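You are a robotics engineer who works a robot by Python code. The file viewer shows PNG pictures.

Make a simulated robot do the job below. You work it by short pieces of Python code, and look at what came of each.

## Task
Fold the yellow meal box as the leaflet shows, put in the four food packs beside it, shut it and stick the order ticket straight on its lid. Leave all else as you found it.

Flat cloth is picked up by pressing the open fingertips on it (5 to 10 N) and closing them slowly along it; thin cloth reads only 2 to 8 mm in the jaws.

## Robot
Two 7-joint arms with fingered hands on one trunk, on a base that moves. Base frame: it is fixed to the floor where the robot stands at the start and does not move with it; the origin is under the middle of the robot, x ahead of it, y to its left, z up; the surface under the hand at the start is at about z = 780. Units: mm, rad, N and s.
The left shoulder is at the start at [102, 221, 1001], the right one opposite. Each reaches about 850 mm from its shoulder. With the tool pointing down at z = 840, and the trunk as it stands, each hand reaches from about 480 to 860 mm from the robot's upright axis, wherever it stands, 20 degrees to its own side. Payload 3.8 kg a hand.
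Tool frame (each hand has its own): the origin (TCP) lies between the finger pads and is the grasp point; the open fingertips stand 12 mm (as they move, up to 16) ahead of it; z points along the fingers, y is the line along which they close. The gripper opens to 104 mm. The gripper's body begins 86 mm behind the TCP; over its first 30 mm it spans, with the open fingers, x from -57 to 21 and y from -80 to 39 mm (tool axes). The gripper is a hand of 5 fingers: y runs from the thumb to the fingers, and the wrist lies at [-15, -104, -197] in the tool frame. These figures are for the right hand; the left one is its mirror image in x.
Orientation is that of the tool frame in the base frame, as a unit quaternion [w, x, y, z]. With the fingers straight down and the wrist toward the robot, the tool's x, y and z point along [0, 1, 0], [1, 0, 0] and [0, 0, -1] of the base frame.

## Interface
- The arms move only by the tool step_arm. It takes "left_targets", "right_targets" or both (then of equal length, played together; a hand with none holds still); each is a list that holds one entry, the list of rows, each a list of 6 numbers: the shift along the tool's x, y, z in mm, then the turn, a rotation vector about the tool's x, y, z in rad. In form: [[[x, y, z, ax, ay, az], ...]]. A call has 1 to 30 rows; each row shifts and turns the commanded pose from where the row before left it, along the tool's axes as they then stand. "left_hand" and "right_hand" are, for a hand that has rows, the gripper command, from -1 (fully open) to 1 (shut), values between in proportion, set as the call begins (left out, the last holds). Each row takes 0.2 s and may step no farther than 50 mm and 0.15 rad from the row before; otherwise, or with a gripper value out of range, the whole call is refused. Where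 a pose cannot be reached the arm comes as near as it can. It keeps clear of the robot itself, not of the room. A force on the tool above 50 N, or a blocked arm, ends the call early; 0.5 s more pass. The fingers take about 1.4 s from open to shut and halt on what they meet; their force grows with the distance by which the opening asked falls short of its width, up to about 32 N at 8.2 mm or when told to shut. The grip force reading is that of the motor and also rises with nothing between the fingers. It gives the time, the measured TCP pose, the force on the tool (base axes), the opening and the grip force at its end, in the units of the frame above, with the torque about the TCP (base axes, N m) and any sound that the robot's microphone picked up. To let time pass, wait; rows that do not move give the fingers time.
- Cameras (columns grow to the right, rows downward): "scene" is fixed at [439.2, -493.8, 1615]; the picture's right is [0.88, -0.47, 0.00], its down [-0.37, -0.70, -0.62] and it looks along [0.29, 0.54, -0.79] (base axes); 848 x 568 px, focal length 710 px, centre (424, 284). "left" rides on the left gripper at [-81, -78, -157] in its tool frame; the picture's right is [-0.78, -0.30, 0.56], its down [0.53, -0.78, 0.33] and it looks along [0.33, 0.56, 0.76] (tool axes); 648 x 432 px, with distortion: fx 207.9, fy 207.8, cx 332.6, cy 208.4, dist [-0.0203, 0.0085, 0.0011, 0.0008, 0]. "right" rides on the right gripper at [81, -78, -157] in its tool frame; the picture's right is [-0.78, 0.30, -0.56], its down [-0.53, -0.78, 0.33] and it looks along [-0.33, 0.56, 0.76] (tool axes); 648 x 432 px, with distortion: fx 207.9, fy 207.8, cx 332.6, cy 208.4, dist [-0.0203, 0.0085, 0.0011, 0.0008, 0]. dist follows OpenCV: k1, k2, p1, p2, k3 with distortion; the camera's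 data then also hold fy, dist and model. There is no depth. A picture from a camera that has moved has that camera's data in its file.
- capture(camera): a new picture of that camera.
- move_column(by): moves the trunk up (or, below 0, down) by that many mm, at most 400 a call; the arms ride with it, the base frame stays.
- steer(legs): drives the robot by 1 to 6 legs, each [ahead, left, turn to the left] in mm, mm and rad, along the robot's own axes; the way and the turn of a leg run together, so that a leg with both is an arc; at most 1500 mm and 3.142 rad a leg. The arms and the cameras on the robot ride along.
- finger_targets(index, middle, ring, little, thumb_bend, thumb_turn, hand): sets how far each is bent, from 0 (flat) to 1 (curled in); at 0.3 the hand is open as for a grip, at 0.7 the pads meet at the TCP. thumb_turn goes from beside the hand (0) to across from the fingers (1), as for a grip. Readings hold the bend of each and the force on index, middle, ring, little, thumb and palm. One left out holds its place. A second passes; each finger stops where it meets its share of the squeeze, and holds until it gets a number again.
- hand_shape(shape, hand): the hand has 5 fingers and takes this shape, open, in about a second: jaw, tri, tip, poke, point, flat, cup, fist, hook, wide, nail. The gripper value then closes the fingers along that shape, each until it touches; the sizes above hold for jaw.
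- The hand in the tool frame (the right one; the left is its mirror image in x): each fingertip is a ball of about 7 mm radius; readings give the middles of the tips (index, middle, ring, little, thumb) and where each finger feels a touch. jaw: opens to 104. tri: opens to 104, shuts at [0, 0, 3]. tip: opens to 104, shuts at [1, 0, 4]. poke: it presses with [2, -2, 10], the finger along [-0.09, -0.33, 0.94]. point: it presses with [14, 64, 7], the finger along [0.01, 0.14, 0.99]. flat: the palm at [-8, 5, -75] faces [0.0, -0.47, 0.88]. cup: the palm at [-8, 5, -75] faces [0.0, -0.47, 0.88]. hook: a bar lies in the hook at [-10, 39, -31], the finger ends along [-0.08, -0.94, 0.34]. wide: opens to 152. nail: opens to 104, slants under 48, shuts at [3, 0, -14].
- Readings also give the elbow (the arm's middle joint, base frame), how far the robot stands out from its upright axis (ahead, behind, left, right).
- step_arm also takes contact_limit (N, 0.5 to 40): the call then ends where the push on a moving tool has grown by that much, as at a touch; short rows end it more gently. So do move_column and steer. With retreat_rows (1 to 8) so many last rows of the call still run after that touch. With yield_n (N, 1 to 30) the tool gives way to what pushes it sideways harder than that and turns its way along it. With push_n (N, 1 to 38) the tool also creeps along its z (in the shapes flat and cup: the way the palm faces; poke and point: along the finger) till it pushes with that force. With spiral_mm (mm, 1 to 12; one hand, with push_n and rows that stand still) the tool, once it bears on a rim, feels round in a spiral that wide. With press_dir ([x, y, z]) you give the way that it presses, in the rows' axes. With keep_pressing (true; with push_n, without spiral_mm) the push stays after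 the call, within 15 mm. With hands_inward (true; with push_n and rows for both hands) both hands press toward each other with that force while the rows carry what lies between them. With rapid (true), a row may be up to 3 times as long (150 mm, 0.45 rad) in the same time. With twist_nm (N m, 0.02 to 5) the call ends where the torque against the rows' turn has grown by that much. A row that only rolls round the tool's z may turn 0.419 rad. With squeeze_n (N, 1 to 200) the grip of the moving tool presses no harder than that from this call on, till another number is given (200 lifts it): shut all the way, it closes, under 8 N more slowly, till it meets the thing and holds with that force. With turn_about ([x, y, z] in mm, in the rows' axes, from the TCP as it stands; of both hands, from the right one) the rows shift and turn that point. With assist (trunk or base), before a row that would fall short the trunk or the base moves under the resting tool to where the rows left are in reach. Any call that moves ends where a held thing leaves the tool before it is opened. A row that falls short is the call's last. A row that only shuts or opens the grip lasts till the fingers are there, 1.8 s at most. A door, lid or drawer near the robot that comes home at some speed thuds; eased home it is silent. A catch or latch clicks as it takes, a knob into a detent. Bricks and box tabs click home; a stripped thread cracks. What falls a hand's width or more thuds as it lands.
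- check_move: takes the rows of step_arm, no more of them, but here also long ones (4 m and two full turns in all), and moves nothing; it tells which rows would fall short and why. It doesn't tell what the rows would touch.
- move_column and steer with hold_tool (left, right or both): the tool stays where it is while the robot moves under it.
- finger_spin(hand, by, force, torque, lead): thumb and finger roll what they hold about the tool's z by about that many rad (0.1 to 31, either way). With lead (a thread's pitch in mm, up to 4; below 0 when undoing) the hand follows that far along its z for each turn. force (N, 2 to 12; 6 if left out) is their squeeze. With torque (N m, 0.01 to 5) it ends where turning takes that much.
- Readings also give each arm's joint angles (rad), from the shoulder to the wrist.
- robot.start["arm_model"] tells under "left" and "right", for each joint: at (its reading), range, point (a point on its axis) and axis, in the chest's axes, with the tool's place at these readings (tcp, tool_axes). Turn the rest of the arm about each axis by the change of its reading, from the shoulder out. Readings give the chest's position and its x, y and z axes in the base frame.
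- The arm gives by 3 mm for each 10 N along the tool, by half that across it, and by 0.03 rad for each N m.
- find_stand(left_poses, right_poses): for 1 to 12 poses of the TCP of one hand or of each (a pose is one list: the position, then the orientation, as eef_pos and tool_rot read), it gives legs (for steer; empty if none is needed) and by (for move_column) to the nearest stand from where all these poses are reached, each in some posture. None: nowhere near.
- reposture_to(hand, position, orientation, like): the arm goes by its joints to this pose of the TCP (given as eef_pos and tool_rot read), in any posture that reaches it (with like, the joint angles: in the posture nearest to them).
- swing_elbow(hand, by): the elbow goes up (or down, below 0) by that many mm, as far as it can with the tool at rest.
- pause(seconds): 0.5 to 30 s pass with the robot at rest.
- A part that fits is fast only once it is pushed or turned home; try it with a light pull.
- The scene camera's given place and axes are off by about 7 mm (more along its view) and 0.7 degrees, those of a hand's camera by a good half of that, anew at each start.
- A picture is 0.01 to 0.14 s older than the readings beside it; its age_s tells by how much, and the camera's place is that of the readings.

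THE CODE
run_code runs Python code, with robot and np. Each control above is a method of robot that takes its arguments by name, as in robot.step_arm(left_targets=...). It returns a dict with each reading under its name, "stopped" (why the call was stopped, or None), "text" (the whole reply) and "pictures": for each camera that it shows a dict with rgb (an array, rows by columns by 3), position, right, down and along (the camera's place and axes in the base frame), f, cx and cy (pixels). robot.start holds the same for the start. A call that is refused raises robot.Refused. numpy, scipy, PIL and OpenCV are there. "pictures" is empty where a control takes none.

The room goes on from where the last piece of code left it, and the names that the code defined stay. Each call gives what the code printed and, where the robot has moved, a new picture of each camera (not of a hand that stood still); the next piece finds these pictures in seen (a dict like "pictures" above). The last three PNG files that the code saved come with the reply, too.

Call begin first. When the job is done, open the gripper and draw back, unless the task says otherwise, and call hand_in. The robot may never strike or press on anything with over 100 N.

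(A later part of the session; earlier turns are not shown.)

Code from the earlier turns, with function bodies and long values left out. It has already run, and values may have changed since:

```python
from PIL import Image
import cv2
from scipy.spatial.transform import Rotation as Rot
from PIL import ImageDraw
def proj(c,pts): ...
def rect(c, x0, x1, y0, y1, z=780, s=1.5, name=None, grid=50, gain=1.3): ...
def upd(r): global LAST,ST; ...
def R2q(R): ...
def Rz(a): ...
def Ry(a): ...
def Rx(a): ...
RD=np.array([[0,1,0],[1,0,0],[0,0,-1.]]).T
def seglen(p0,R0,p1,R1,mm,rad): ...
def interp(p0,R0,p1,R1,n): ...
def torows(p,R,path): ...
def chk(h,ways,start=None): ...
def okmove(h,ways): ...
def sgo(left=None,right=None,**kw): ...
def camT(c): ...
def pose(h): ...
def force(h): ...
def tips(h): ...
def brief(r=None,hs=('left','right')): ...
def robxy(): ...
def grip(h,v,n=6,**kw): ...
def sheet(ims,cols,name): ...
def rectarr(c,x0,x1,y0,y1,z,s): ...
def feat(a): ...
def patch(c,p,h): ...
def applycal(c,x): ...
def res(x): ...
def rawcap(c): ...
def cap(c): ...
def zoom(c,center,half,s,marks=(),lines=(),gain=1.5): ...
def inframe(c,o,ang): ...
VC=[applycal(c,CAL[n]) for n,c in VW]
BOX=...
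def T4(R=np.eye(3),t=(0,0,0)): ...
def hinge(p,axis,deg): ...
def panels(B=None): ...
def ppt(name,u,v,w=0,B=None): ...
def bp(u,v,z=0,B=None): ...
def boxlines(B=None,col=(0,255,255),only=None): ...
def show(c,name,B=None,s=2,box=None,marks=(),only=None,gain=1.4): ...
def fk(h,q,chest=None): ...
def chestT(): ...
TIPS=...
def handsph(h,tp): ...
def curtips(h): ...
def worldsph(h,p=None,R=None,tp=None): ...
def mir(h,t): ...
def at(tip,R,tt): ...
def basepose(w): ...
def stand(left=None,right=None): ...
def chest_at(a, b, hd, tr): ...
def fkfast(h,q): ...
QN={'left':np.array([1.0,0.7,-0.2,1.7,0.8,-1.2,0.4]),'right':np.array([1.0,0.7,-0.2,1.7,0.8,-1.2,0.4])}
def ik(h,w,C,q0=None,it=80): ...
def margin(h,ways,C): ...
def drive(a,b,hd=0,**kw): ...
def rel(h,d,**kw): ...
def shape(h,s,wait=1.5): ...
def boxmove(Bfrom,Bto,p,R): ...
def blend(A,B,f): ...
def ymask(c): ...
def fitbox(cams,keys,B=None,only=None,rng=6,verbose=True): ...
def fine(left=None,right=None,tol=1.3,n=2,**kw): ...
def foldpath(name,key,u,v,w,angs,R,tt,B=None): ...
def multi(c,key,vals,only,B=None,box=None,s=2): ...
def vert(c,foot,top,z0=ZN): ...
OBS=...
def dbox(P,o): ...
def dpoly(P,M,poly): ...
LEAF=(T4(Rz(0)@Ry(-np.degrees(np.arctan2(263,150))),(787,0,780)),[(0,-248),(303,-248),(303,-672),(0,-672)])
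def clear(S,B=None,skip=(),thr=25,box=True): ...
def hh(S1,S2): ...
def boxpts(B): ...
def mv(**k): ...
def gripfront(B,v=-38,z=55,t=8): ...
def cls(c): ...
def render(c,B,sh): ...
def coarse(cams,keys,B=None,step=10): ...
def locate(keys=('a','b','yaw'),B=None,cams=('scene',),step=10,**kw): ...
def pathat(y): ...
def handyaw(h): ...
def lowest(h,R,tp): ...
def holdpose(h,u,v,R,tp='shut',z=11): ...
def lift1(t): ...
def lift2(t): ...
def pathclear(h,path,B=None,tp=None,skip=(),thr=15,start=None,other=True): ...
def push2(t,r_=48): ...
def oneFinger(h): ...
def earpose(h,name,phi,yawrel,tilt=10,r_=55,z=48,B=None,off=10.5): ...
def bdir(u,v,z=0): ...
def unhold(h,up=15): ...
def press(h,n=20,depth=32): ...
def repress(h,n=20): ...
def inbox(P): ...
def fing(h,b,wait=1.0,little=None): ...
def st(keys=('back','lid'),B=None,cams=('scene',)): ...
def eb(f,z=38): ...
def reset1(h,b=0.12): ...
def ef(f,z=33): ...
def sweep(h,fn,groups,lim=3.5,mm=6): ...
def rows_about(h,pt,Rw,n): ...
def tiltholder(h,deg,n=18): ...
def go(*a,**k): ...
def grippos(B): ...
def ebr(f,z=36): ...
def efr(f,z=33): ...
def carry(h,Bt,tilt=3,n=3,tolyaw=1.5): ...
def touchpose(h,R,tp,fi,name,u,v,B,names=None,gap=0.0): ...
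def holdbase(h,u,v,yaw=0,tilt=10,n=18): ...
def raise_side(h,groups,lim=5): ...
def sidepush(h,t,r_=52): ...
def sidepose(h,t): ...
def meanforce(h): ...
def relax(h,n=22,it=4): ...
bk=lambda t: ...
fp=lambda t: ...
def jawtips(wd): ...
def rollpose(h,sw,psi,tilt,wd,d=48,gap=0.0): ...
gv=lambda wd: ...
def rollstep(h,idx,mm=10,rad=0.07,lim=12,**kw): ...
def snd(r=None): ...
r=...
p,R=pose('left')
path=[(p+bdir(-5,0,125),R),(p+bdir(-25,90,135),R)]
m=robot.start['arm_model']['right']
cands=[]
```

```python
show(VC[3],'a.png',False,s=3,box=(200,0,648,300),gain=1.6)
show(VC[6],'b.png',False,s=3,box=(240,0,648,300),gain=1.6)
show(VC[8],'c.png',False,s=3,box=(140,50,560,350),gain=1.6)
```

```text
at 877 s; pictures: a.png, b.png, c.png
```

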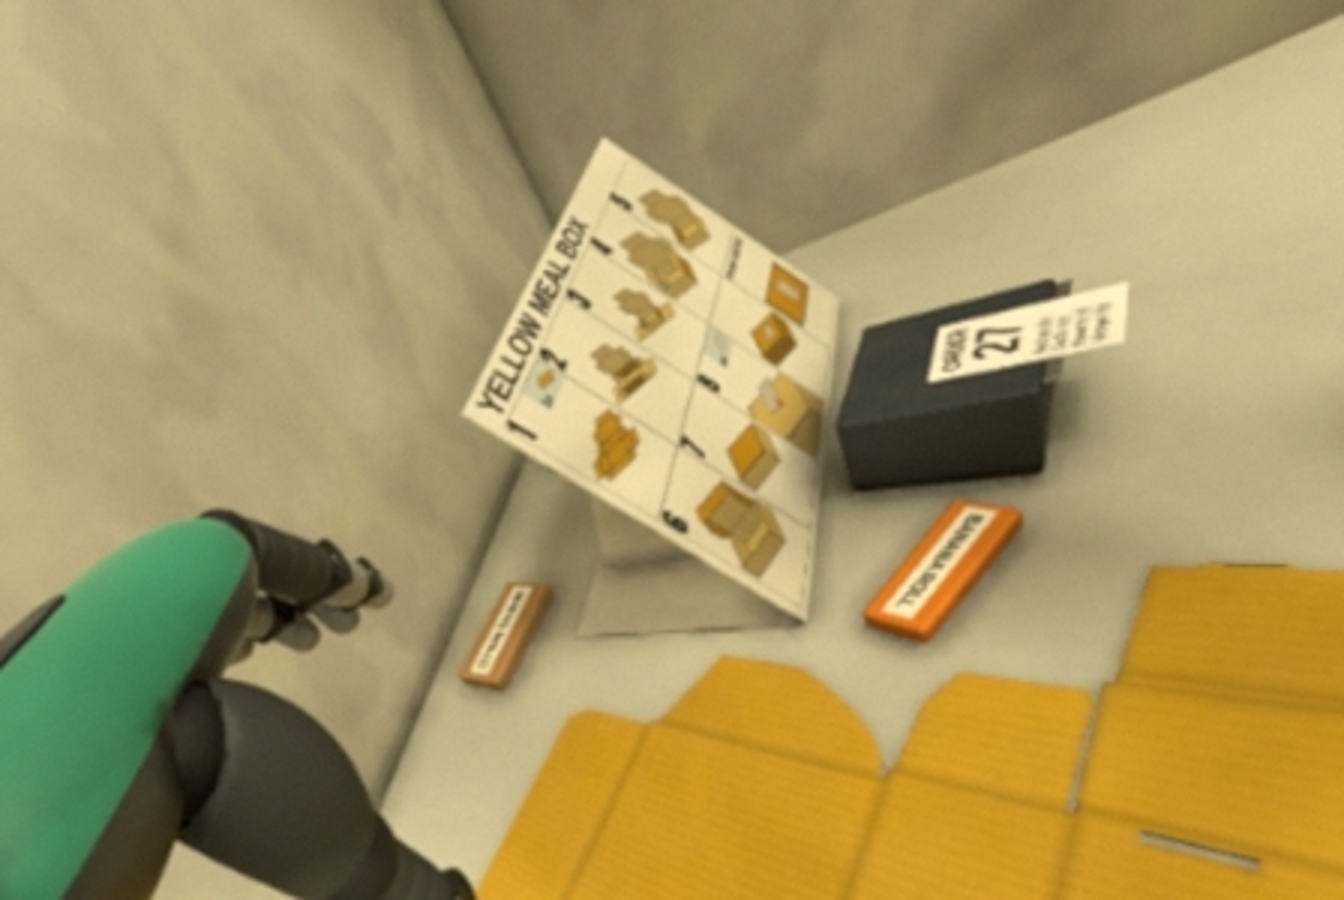

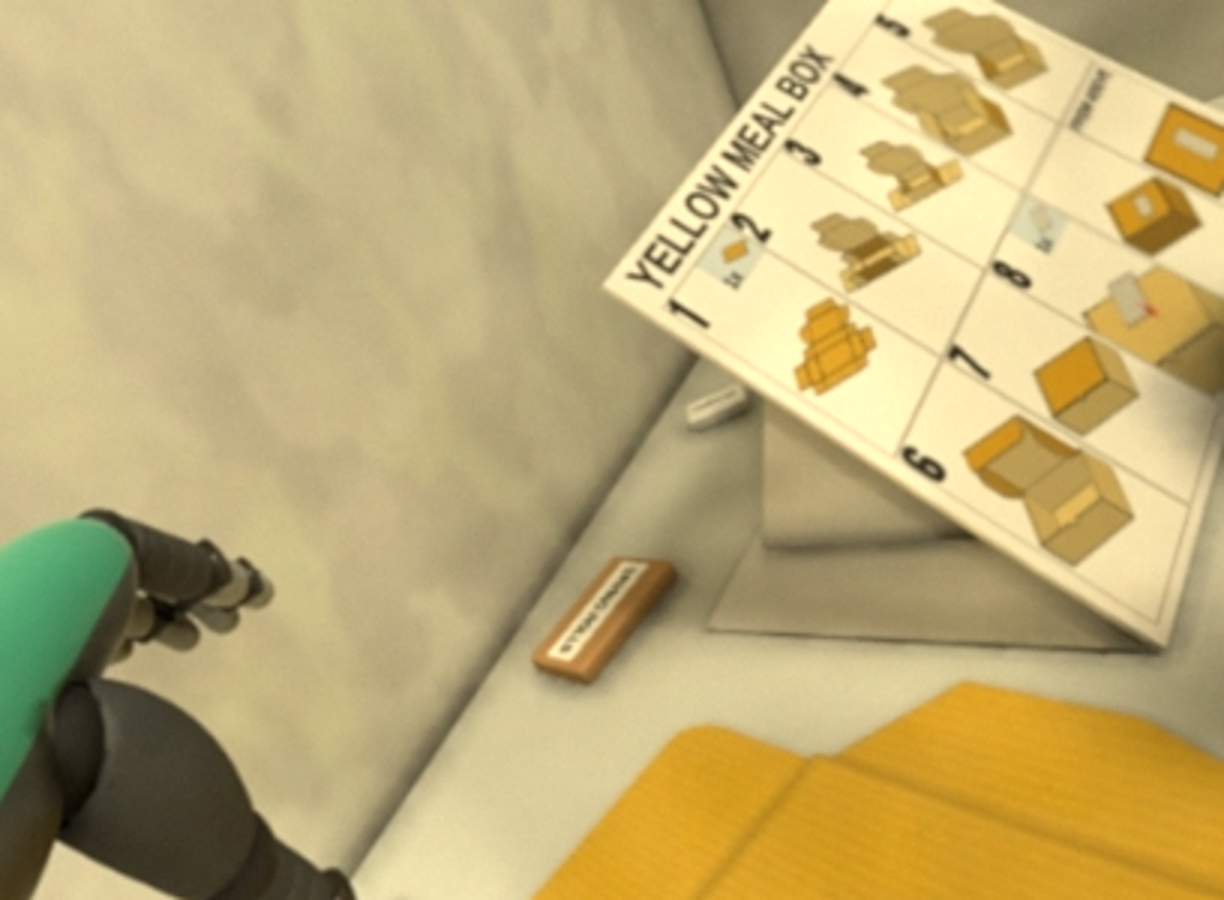

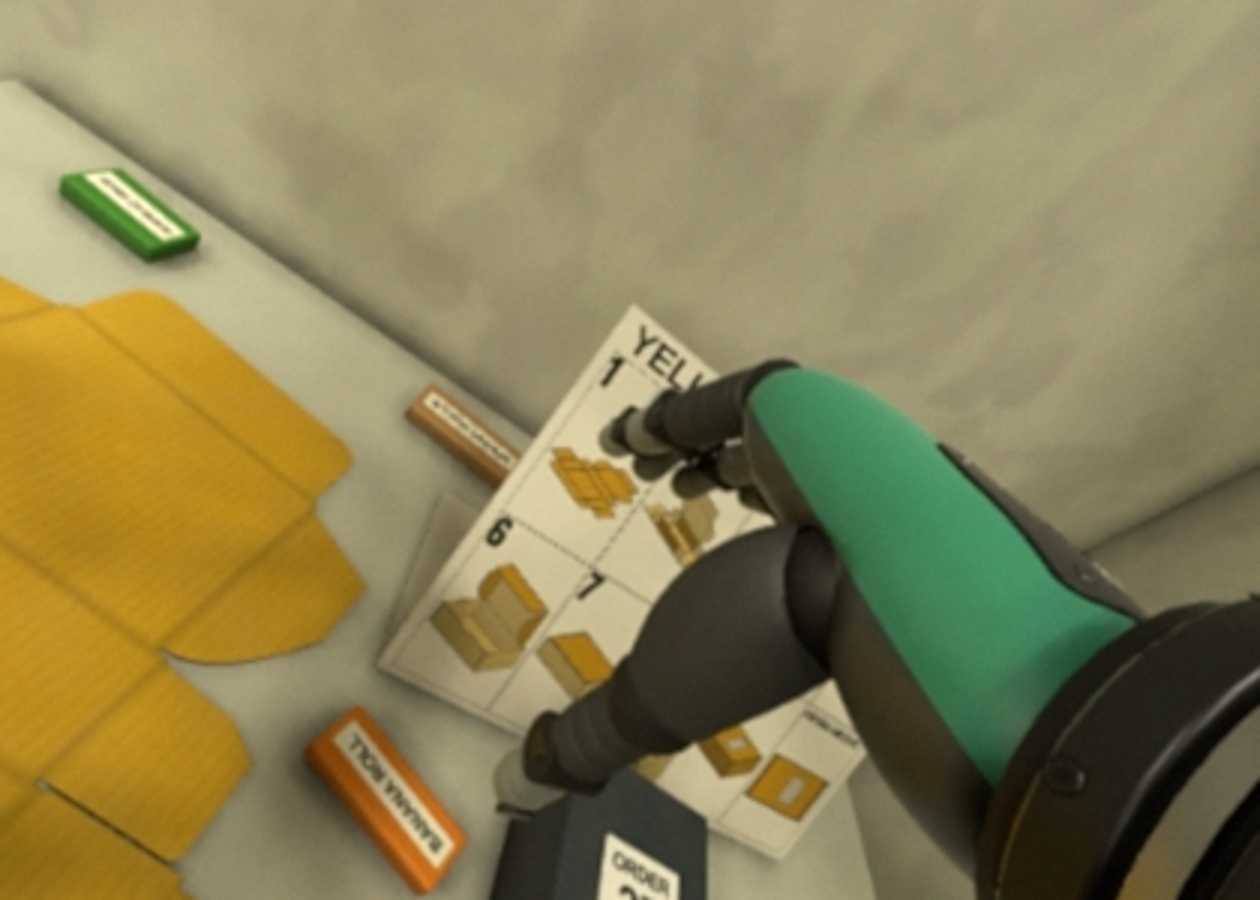

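```python
p,R=pose('right'); pl,Rl=pose('left')
sgo(right=(p+[0,-20,30],R),quiet=True)
drive(-520,-150,0)
def toB(w):
    p=Rz(20.5)@np.array(w[0],float); q=Rot.from_matrix(Rz(20.5)@w[1]).as_quat(); return [float(x) for x in p],[float(q[3]),float(q[0]),float(q[1]),float(q[2])]
print(toB(pose('left')), LAST['left_eef_pos'],LAST['left_tool_rot'])
print(LAST['left_joint angles'],LAST['right_joint angles'])
```

```text
at [-5.346e+02 -1.532e+02  3.000e-01] None
([-58.20000000000001, 30.900000000000006, 946.7], [0.06700415438636192, 0.871054007022705, 0.48503007279679916, 0.039002418224897244]) [-58.2, 30.9, 946.7] [0.067, 0.871, 0.485, 0.039]
[0.831, 1.18, -0.625, 1.995, -1.574, 1.014, 2.819] [1.262, 0.56, -0.836, 1.504, 1.375, -1.805, -0.874]
at 881 s; pictures: scene, right, left
```

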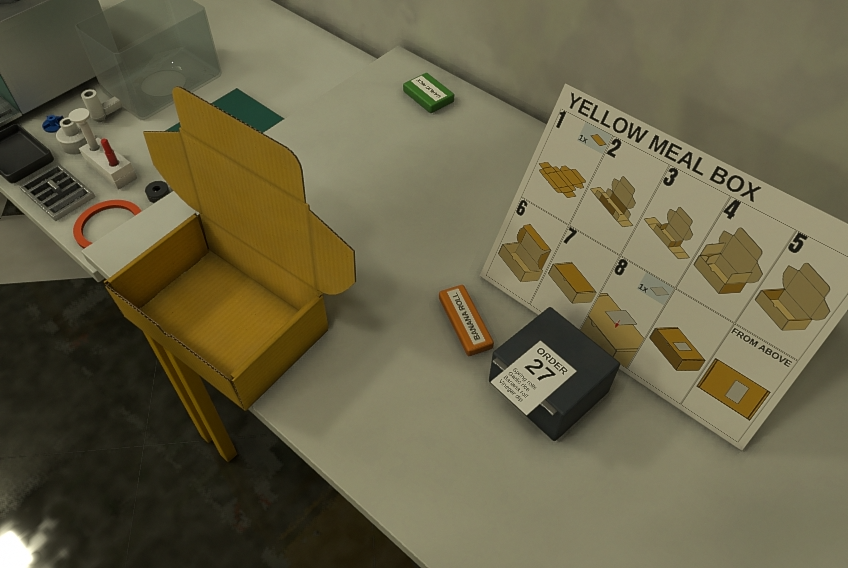

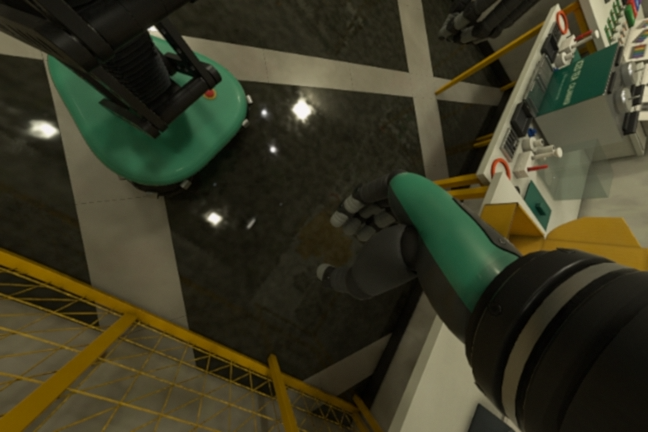

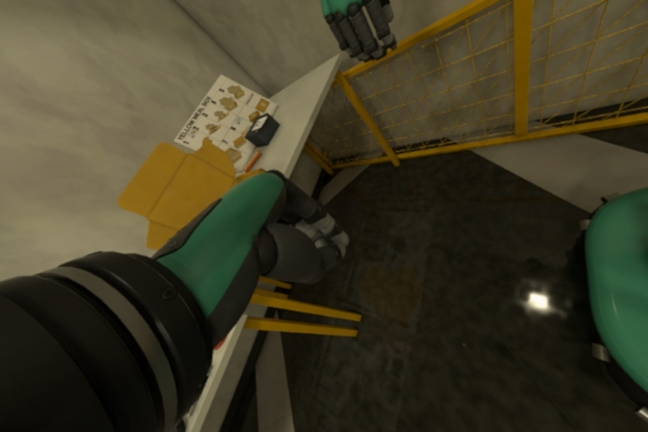

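```python
def rr(x,y,z,yaw,tilt):
    a,b,t=robxy(); return (np.array([a,b,0])+Rz(t)@np.array([x,y,z],float),Rz(t+yaw)@Ry(-tilt)@RD)
def repos(h,w,like=None):
    p,q=toB(w); kw={} if like is None else {'like':[float(x) for x in like]}
    r=upd(robot.reposture_to(hand=h,position=p,orientation=q,**kw)); brief(r,(h,)); print(r[h+'_joint angles']); return r
sgo(right=rr(540,-260,950,30,20),quiet=True)
repos('left',rr(540,260,950,-30,20),like=LAST['right_joint angles'])
TR=[]
def logtr():
    a,b,t=robxy(); C=np.linalg.inv(T4(Rz(t),(a,b,0)))@chestT(); pit=np.degrees(np.arctan2(C[0,2],C[2,2]))
    TR.append((LAST['trunk travel left (down, up)'],C[0,3],C[2,3],pit)); print(np.round(TR[-1][0]),np.round(C[:3,3],1),round(pit,2),LAST['stands out'],LAST['stopped'])
logtr()
for by in (-80,-80,-70):
    upd(robot.move_column(by=by)); logtr()
Tlow=[cap('left'),cap('right'),cap('scene')]
```

```text
t 887.8 stopped: None
  left [  4.  109.7 949.2] z [ 0.3  -0.17 -0.94] y [ 0.82 -0.47  0.34] F [-0.4  0.5  0.6] w 0.0 ff [0.0, 0.1, 0.1, 0.0, 0.0, 0.0]
[0.407, 1.15, -0.213, 2.009, 1.257, -0.808, -0.031]
[-224.  232.] [ 8.0000e+00 -3.0000e-01  1.1521e+03] 8.16 [601.0, 375.0, 562.0, 561.0] None
[-144.  312.] [3.8600e+01 7.0000e-01 1.0654e+03] 14.56 [599.0, 375.0, 572.0, 572.0] None
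[-64. 392.] [ 79.2   1.  970.2] 22.9 [598.0, 375.0, 567.0, 566.0] None
[  0. 456.] [114.8   1.1 890.9] 30.71 [598.0, 375.0, 553.0, 554.0] None
at 892 s; pictures: scene, right, left
```

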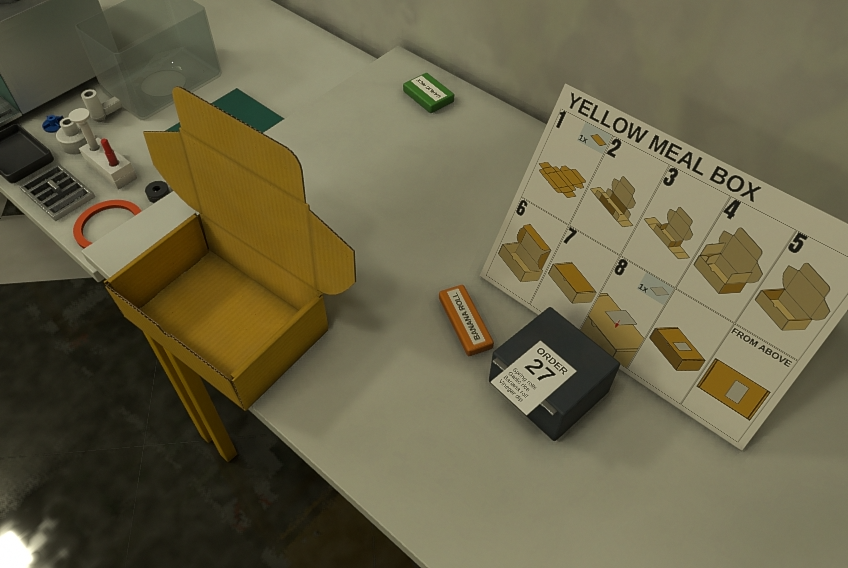

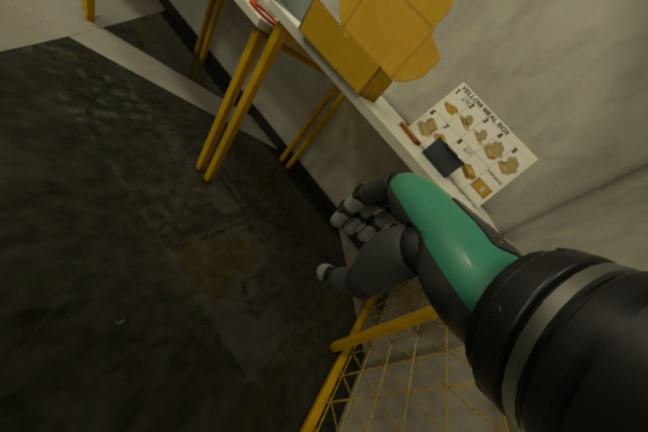

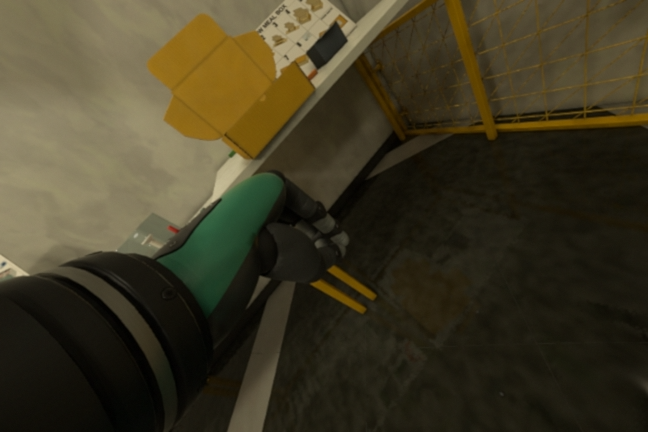

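```python
for by in (190,90,90,90):
    upd(robot.move_column(by=by)); logtr()
TRa=np.array(sorted([(-t[0][0],t[1],t[2],t[3]) for t in TR])); print(np.round(TRa,1))
def chest_at(a,b,hd,tr):
    x,z,pit=[np.interp(tr,TRa[:,0],TRa[:,i]) for i in (1,2,3)]
    return T4(Rz(hd),(a,b,0))@T4(Ry(pit),(x,0,z))
upd(robot.move_column(by=-200)); logtr()
c0=cap('right'); p0,R0=pose('right')
def camat(c0,w0,w):
    c=dict(c0); D=w[1]@w0[1].T
    c['position']=w[0]+D@(c0['position']-w0[0])
    for k in('right','down','along'): c[k]=D@c0[k]
    return c
C=chestT(); res=[]
for x,y in((350,-350),(300,-450),(400,-300),(200,-480)):
  for z in (800,900):
    for yaw in (100,120,140):
      for tl in (10,30,50):
        w=rr(x,y,z,yaw,tl); q,e,mg,P=ik('right',w,C)
        if e<3 and mg>0.1:
            c=camat(c0,(p0,R0),w); uv=[proj(c,rr(*k,0,0)[0]) for k in((0,0,500),(0,0,800),(100,0,1200))]
            res.append((x,y,z,yaw,tl,round(mg,2),np.round(uv).tolist(),np.round(c['position']-rr(0,0,0,0,0)[0])))
for r_ in res: print(r_)
```

```text
[-190.  266.] [2.1900e+01 5.0000e-01 1.1154e+03] 10.78 [600.0, 375.0, 547.0, 547.0] None
[-280.  176.] [  -8.3    1.5 1208.9] 4.8 [599.0, 375.0, 541.0, 541.0] None
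[-370.   86.] [-2.7900e+01  1.0000e+00  1.2992e+03] 1.26 [599.0, 375.0, 535.0, 534.0] None
[-456.    0.] [-3.2900e+01  3.0000e-01  1.3853e+03] 0.01 [599.0, 375.0, 531.0, 531.0] None
[[-0.0000e+00  1.1480e+02  8.9090e+02  3.0700e+01]
 [ 6.4000e+01  7.9200e+01  9.7020e+02  2.2900e+01]
 [ 1.4400e+02  3.8600e+01  1.0654e+03  1.4600e+01]
 [ 1.9000e+02  2.1900e+01  1.1154e+03  1.0800e+01]
 [ 2.2400e+02  8.0000e+00  1.1521e+03  8.2000e+00]
 [ 2.8000e+02 -8.3000e+00  1.2089e+03  4.8000e+00]
 [ 3.7000e+02 -2.7900e+01  1.2992e+03  1.3000e+00]
 [ 4.5600e+02 -3.2900e+01  1.3853e+03  0.0000e+00]]
[-256.  200.] [-3.7000e+00  9.0000e-01  1.1856e+03] 6.03 [598.0, 375.0, 546.0, 546.0] None
(350, -350, 800, 100, 10, np.float64(0.49), [[218.0, 111.0], [257.0, -14.0], [1204.0, -2348.0]], array([ 283., -471.,  944.]))
(350, -350, 800, 100, 30, np.float64(0.27), [[181.0, 163.0], [229.0, 60.0], [403.0, -149.0]], array([ 291., -513.,  899.]))
(350, -350, 800, 120, 10, np.float64(0.34), [[276.0, 135.0], [331.0, 47.0], [711.0, -393.0]], array([ 329., -487.,  944.]))
(350, -350, 800, 140, 10, np.float64(0.21), [[319.0, 164.0], [383.0, 97.0], [706.0, -142.0]], array([ 378., -486.,  944.]))
(350, -350, 900, 100, 10, np.float64(0.39), [[210.0, 136.0], [240.0, 40.0], [478.0, -382.0]], array([ 283., -471., 1044.]))
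(350, -350, 900, 100, 30, np.float64(0.24), [[169.0, 189.0], [211.0, 100.0], [357.0, -63.0]], array([ 291., -513.,  999.]))
(350, -350, 900, 120, 10, np.float64(0.26), [[264.0, 154.0], [309.0, 83.0], [515.0, -121.0]], array([ 329., -487., 1044.]))
(350, -350, 900, 140, 10, np.float64(0.11), [[305.0, 180.0], [357.0, 124.0], [560.0, -13.0]], array([ 378., -486., 1044.]))
(300, -450, 800, 100, 10, np.float64(0.36), [[254.0, 114.0], [302.0, 14.0], [653.0, -504.0]], array([ 234., -571.,  944.]))
(300, -450, 800, 120, 10, np.float64(0.28), [[305.0, 144.0], [363.0, 70.0], [636.0, -162.0]], array([ 280., -587.,  944.]))
(300, -450, 800, 140, 10, np.float64(0.16), [[343.0, 178.0], [409.0, 121.0], [687.0, -36.0]], array([ 329., -586.,  944.]))
(300, -450, 900, 100, 10, np.float64(0.19), [[244.0, 136.0], [282.0, 56.0], [475.0, -176.0]], array([ 234., -571., 1044.]))
(300, -450, 900, 120, 10, np.float64(0.22), [[292.0, 161.0], [340.0, 100.0], [523.0, -42.0]], array([ 280., -587., 1044.]))
(400, -300, 800, 100, 10, np.float64(0.5), [[187.0, 102.0], [213.0, -48.0], [4329.0, -16604.0]], array([ 333., -420.,  944.]))
(400, -300, 800, 100, 30, np.float64(0.31), [[147.0, 155.0], [192.0, 34.0], [386.0, -260.0]], array([ 341., -463.,  899.]))
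(400, -300, 800, 120, 10, np.float64(0.33), [[255.0, 124.0], [305.0, 23.0], [810.0, -775.0]], array([ 379., -437.,  944.]))
(400, -300, 800, 140, 10, np.float64(0.21), [[303.0, 151.0], [364.0, 77.0], [702.0, -234.0]], array([ 428., -436.,  944.]))
(400, -300, 900, 100, 10, np.float64(0.43), [[182.0, 130.0], [202.0, 20.0], [480.0, -880.0]], array([ 333., -420., 1044.]))
(400, -300, 900, 100, 30, np.float64(0.3), [[137.0, 184.0], [175.0, 81.0], [331.0, -124.0]], array([ 341., -463.,  999.]))
(400, -300, 900, 100, 50, np.float64(0.11), [[67.0, 246.0], [139.0, 133.0], [288.0, 1.0]], array([ 345., -487.,  941.]))
(400, -300, 900, 120, 10, np.float64(0.26), [[244.0, 145.0], [284.0, 65.0], [498.0, -206.0]], array([ 379., -437., 1044.]))
(400, -300, 900, 140, 10, np.float64(0.12), [[290.0, 168.0], [339.0, 107.0], [540.0, -59.0]], array([ 428., -436., 1044.]))
(200, -480, 800, 100, 10, np.float64(0.2), [[283.0, 134.0], [338.0, 49.0], [631.0, -246.0]], array([ 134., -601.,  944.]))
(200, -480, 800, 120, 10, np.float64(0.16), [[326.0, 165.0], [389.0, 101.0], [663.0, -79.0]], array([ 180., -618.,  944.]))
(200, -480, 800, 140, 10, np.float64(0.16), [[358.0, 200.0], [430.0, 150.0], [744.0, 18.0]], array([ 229., -617.,  944.]))
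at 903 s; pictures: scene, right, left
```

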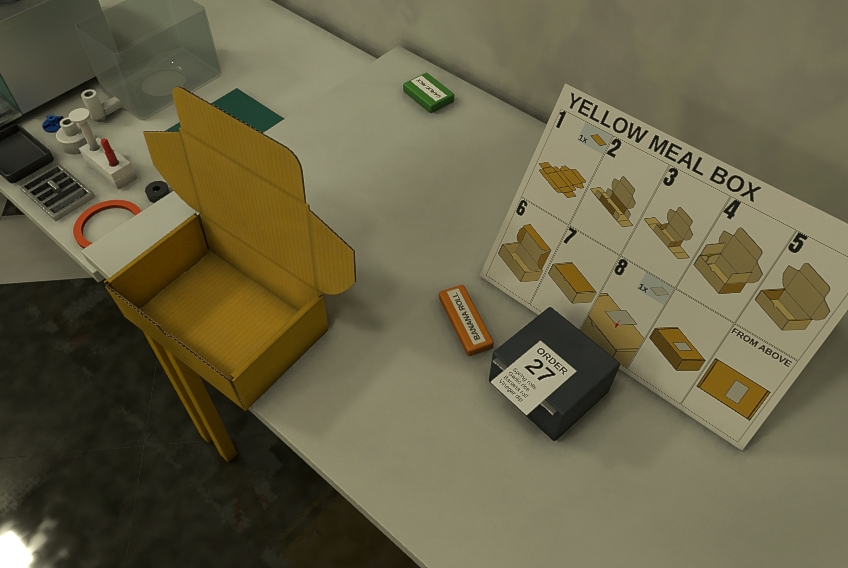

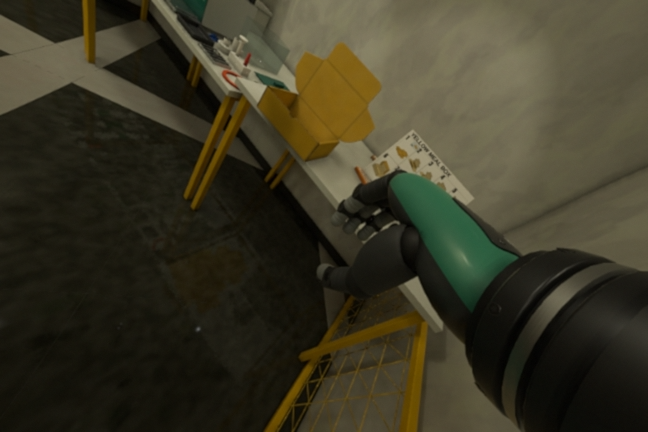

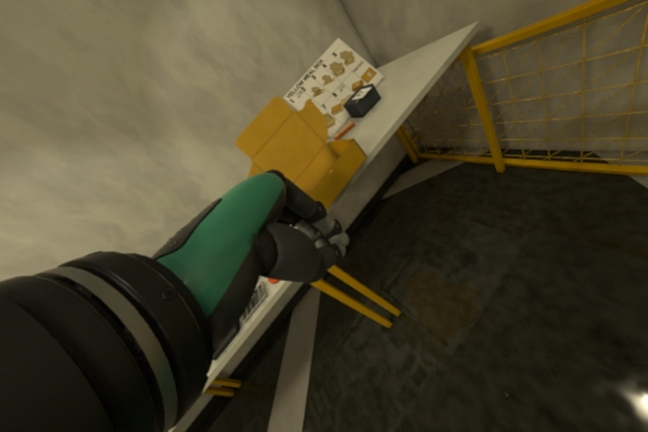

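```python
drive(-535,20,0)
sgo(right=[rr(460,-300,920,70,30),rr(390,-310,900,100,42)])
def sideview(c,name,s=1.0):
    # image of the robot's mid plane: x to the right, z up
    a,b,t=robxy(); X=np.arange(-450,450,1/s); Z=np.arange(1400,0,-1/s); XX,ZZ=np.meshgrid(X,Z)
    P=np.stack([XX,np.zeros_like(XX),ZZ],-1)@Rz(t).T+[a,b,0]
    uv=np.nan_to_num(proj(c,P),nan=-10).astype(np.float32); out=cv2.remap(c['rgb'],uv[...,0],uv[...,1],cv2.INTER_CUBIC)
    im=Image.fromarray(np.clip((out/255.)**0.6*300,0,255).astype(np.uint8)); d=ImageDraw.Draw(im,'RGBA')
    for x in range(-400,450,100): d.line([((x+450)*s,0),((x+450)*s,1400*s)],fill=(0,255,255,90)); d.text(((x+450)*s+2,2),str(x))
    for z in range(100,1400,100): d.line([(0,(1400-z)*s),(900*s,(1400-z)*s)],fill=(0,255,255,90)); d.text((2,(1400-z)*s-11),str(z))
    if name: im.save(name)
    return im
SV1=cap('right'); sideview(SV1,'a.png',0.8); logtr()
```

```text
at [-5.407e+02  2.010e+01  2.000e-01] None
t 908.2 stopped: None
  right [-150.8 -290.   899.2] z [-0.11  0.66 -0.74] y [-0.13  0.73  0.67] F [-0.3  0.6 -0.1] w 36.4 ff [0.1, 0.0, 0.0, 0.1, 0.0, 0.0]
[-257.  200.] [   3.7   -1.6 1185.6] 6.02 [586.0, 375.0, 545.0, 561.0] None
at 908 s; pictures: scene, right, left, a.png
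```

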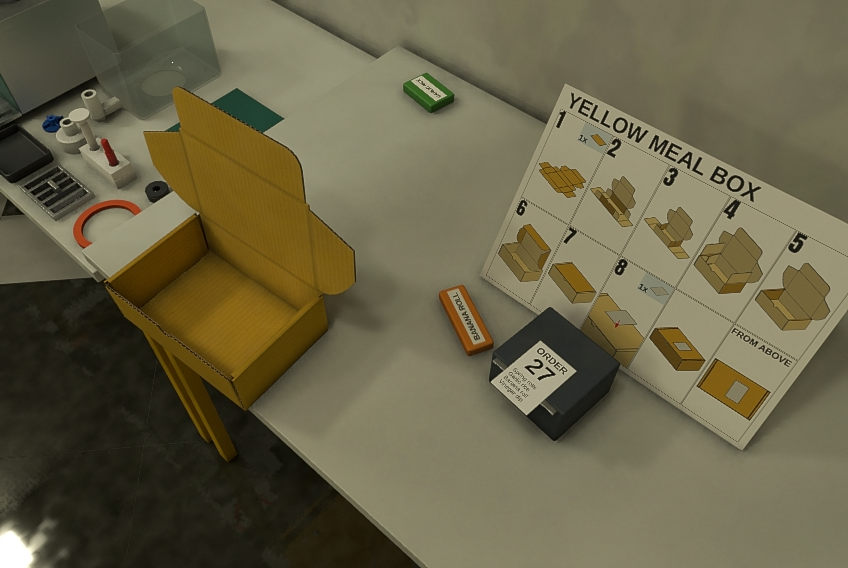

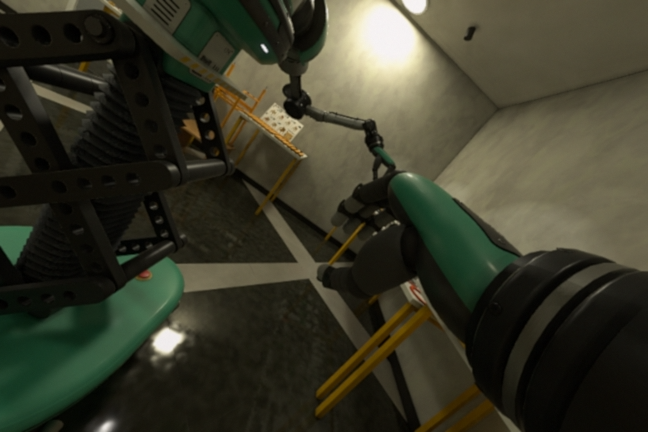

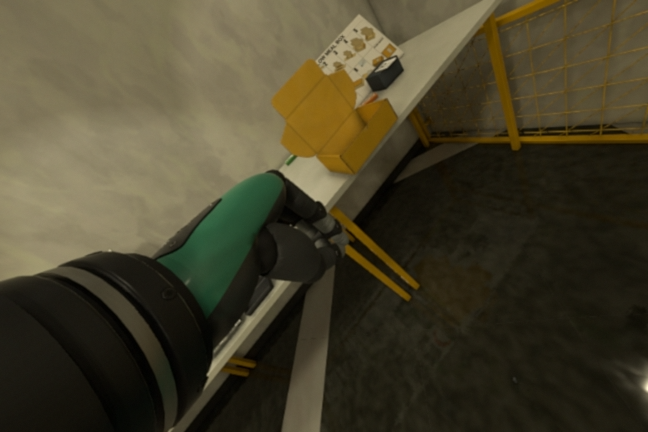

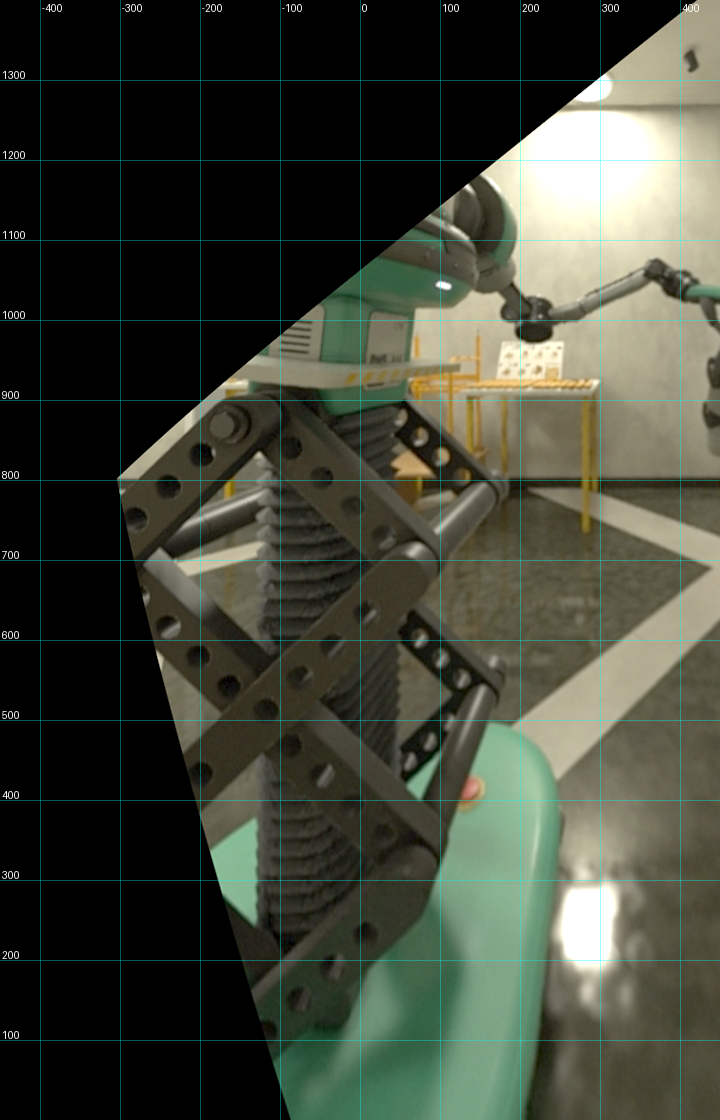

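```python
sgo(right=[rr(460,-300,920,70,30),rr(540,-260,950,30,20)],quiet=True)
ims=[rect(VC[6],960,1160,-620,-160,z=803,s=2.6,grid=20,gain=1.5),rect(VC[3],960,1160,-620,-160,z=803,s=2.6,grid=20,gain=1.5)]
sheet(ims,1,'a.png')
sc=cap('scene')
sheet([rect(sc,990,1150,10,170,z=803,s=4,grid=20),rect(sc,630,790,-370,-210,z=803,s=4,grid=20),rect(VC[8],990,1150,10,170,z=803,s=4,grid=20),rect(VC[8],630,790,-370,-210,z=803,s=4,grid=20)],2,'b.png')
```

```text
! right off by 3.7 mm 0.6 deg
at 911 s; pictures: scene, right, a.png, b.png
```

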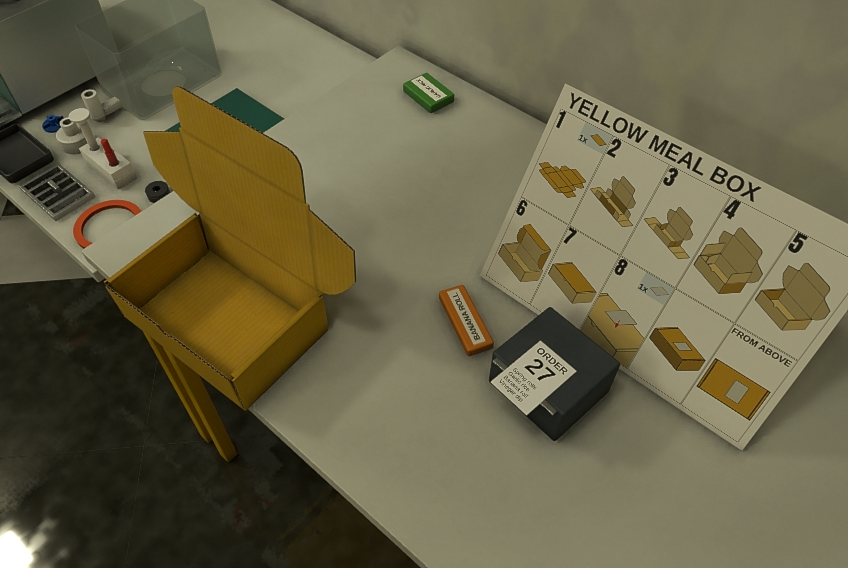

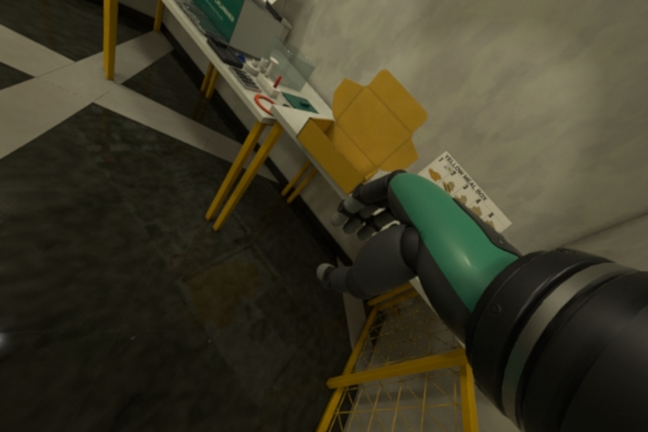

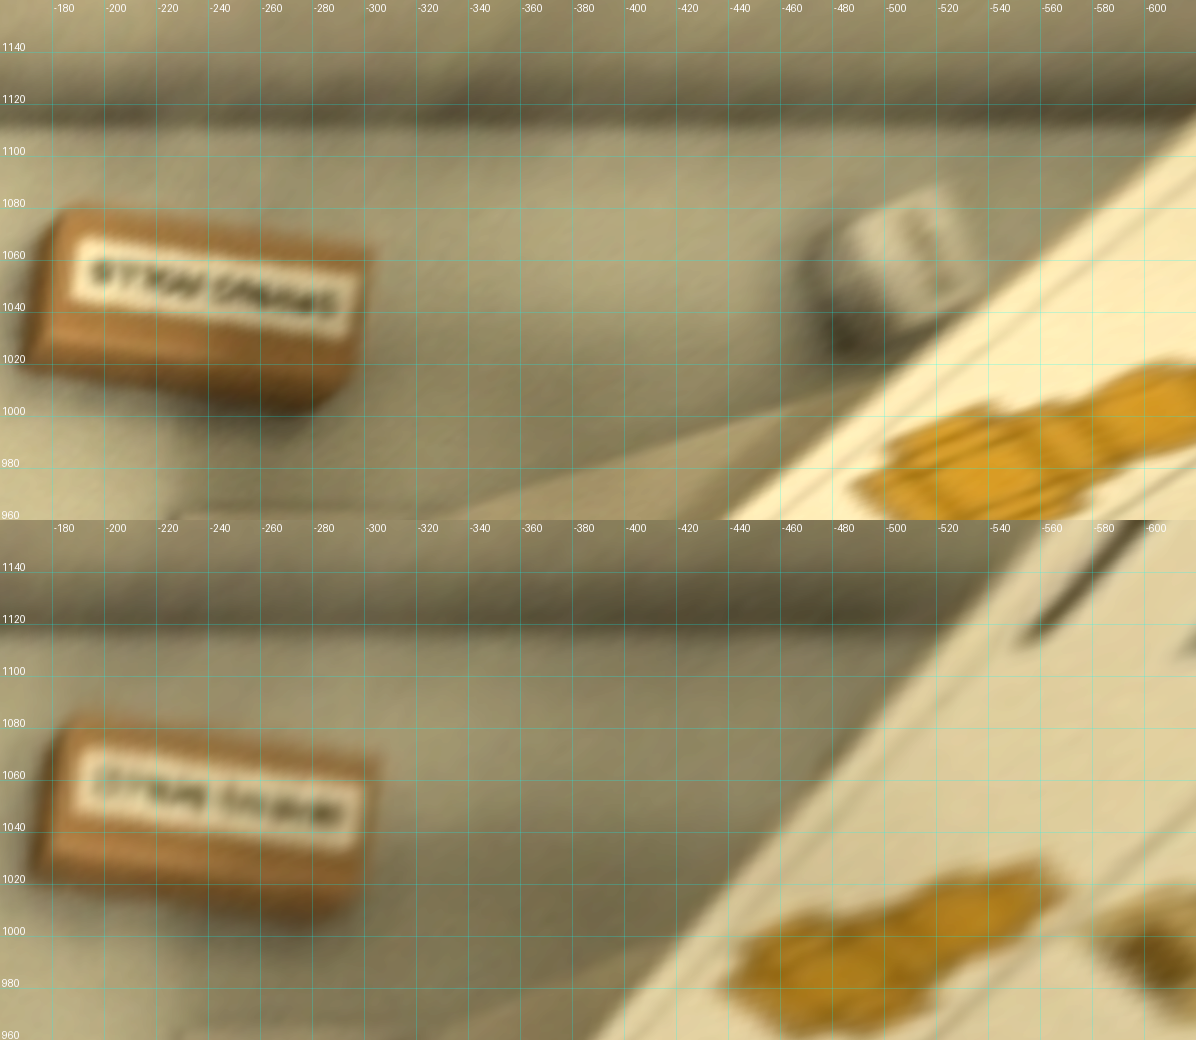

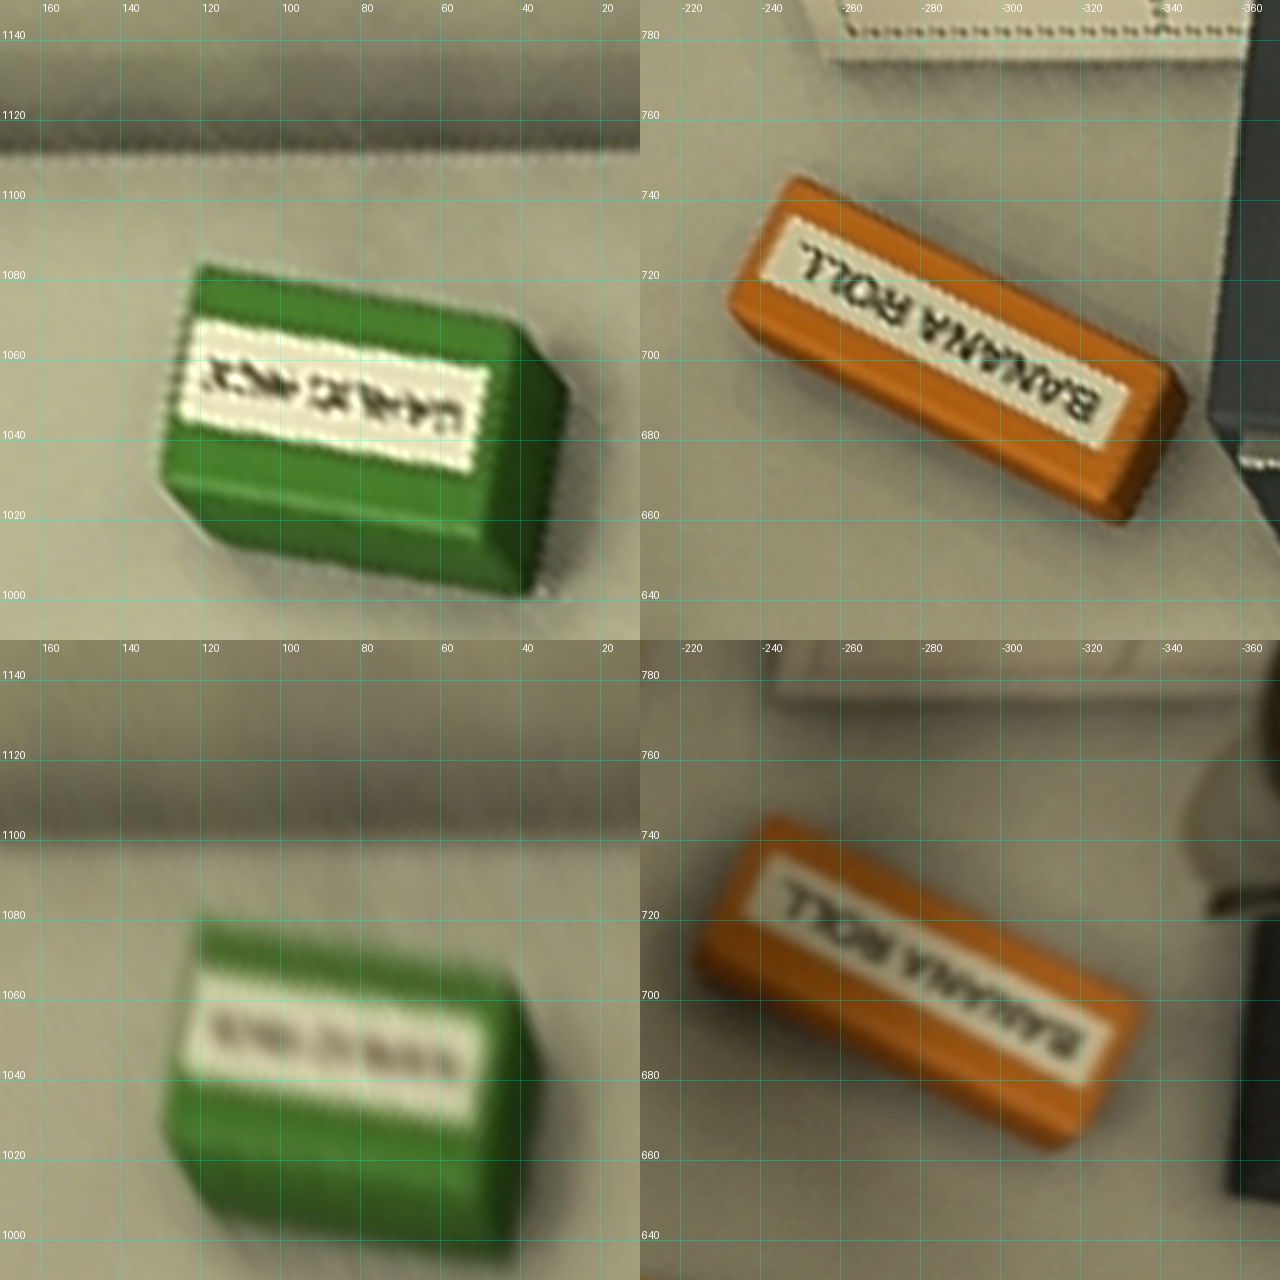

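```python
sheet([rect(Tlow[0],200,1400,-1100,400,z=0,s=0.6,grid=100,gain=2.6),rect(Tlow[1],200,1400,-1100,400,z=0,s=0.6,grid=100,gain=2.6)],1,'a.png')
cl=cap('left'); cr=cap('right')
sheet([rect(cl,-300,900,-1100,400,z=0,s=0.6,grid=100,gain=2.6),rect(cr,-300,900,-1100,400,z=0,s=0.6,grid=100,gain=2.6)],1,'b.png')
print({k:np.round(v).tolist() for k,v in TIPS.items()})
```

```text
{'jaw': [[6, 59, 3], [-11, 59, 4], [-28, 60, 0], [-43, 57, -19], [0, -60, 2]], 'shut': [[6, 7, 4], [-11, 7, 4], [-27, 8, 0], [-42, 10, -12], [0, -8, 3]], 'flat': [[12.0, 96.0, -25.0], [-11.0, 106.0, -18.0], [-33.0, 98.0, -24.0], [-55.0, 76.0, -36.0], [40.0, 57.0, -48.0]], 'point': [[14, 64, 0], [-9, -8, -51], [-25, -10, -58], [-36, -10, -59], [18, 33, -27]], 'poke': [[2, 0, 3], [-9, -4, -41], [-25, -8, -50], [-39, -9, -57], [12, 2, -39]], 'one': [[23.0, 91.0, -19.0], [-10.0, -7.0, -57.0], [-25.0, -10.0, -63.0], [-37.0, -10.0, -66.0], [18.0, 30.0, -27.0]], 'j': [[6.0, 12.0, 4.0], [-11.0, 12.0, 4.0], [-28.0, 13.0, 0.0], [-43.0, 13.0, -13.0], [0.0, -12.0, 3.0]]}
at 911 s; pictures: a.png, b.png
```

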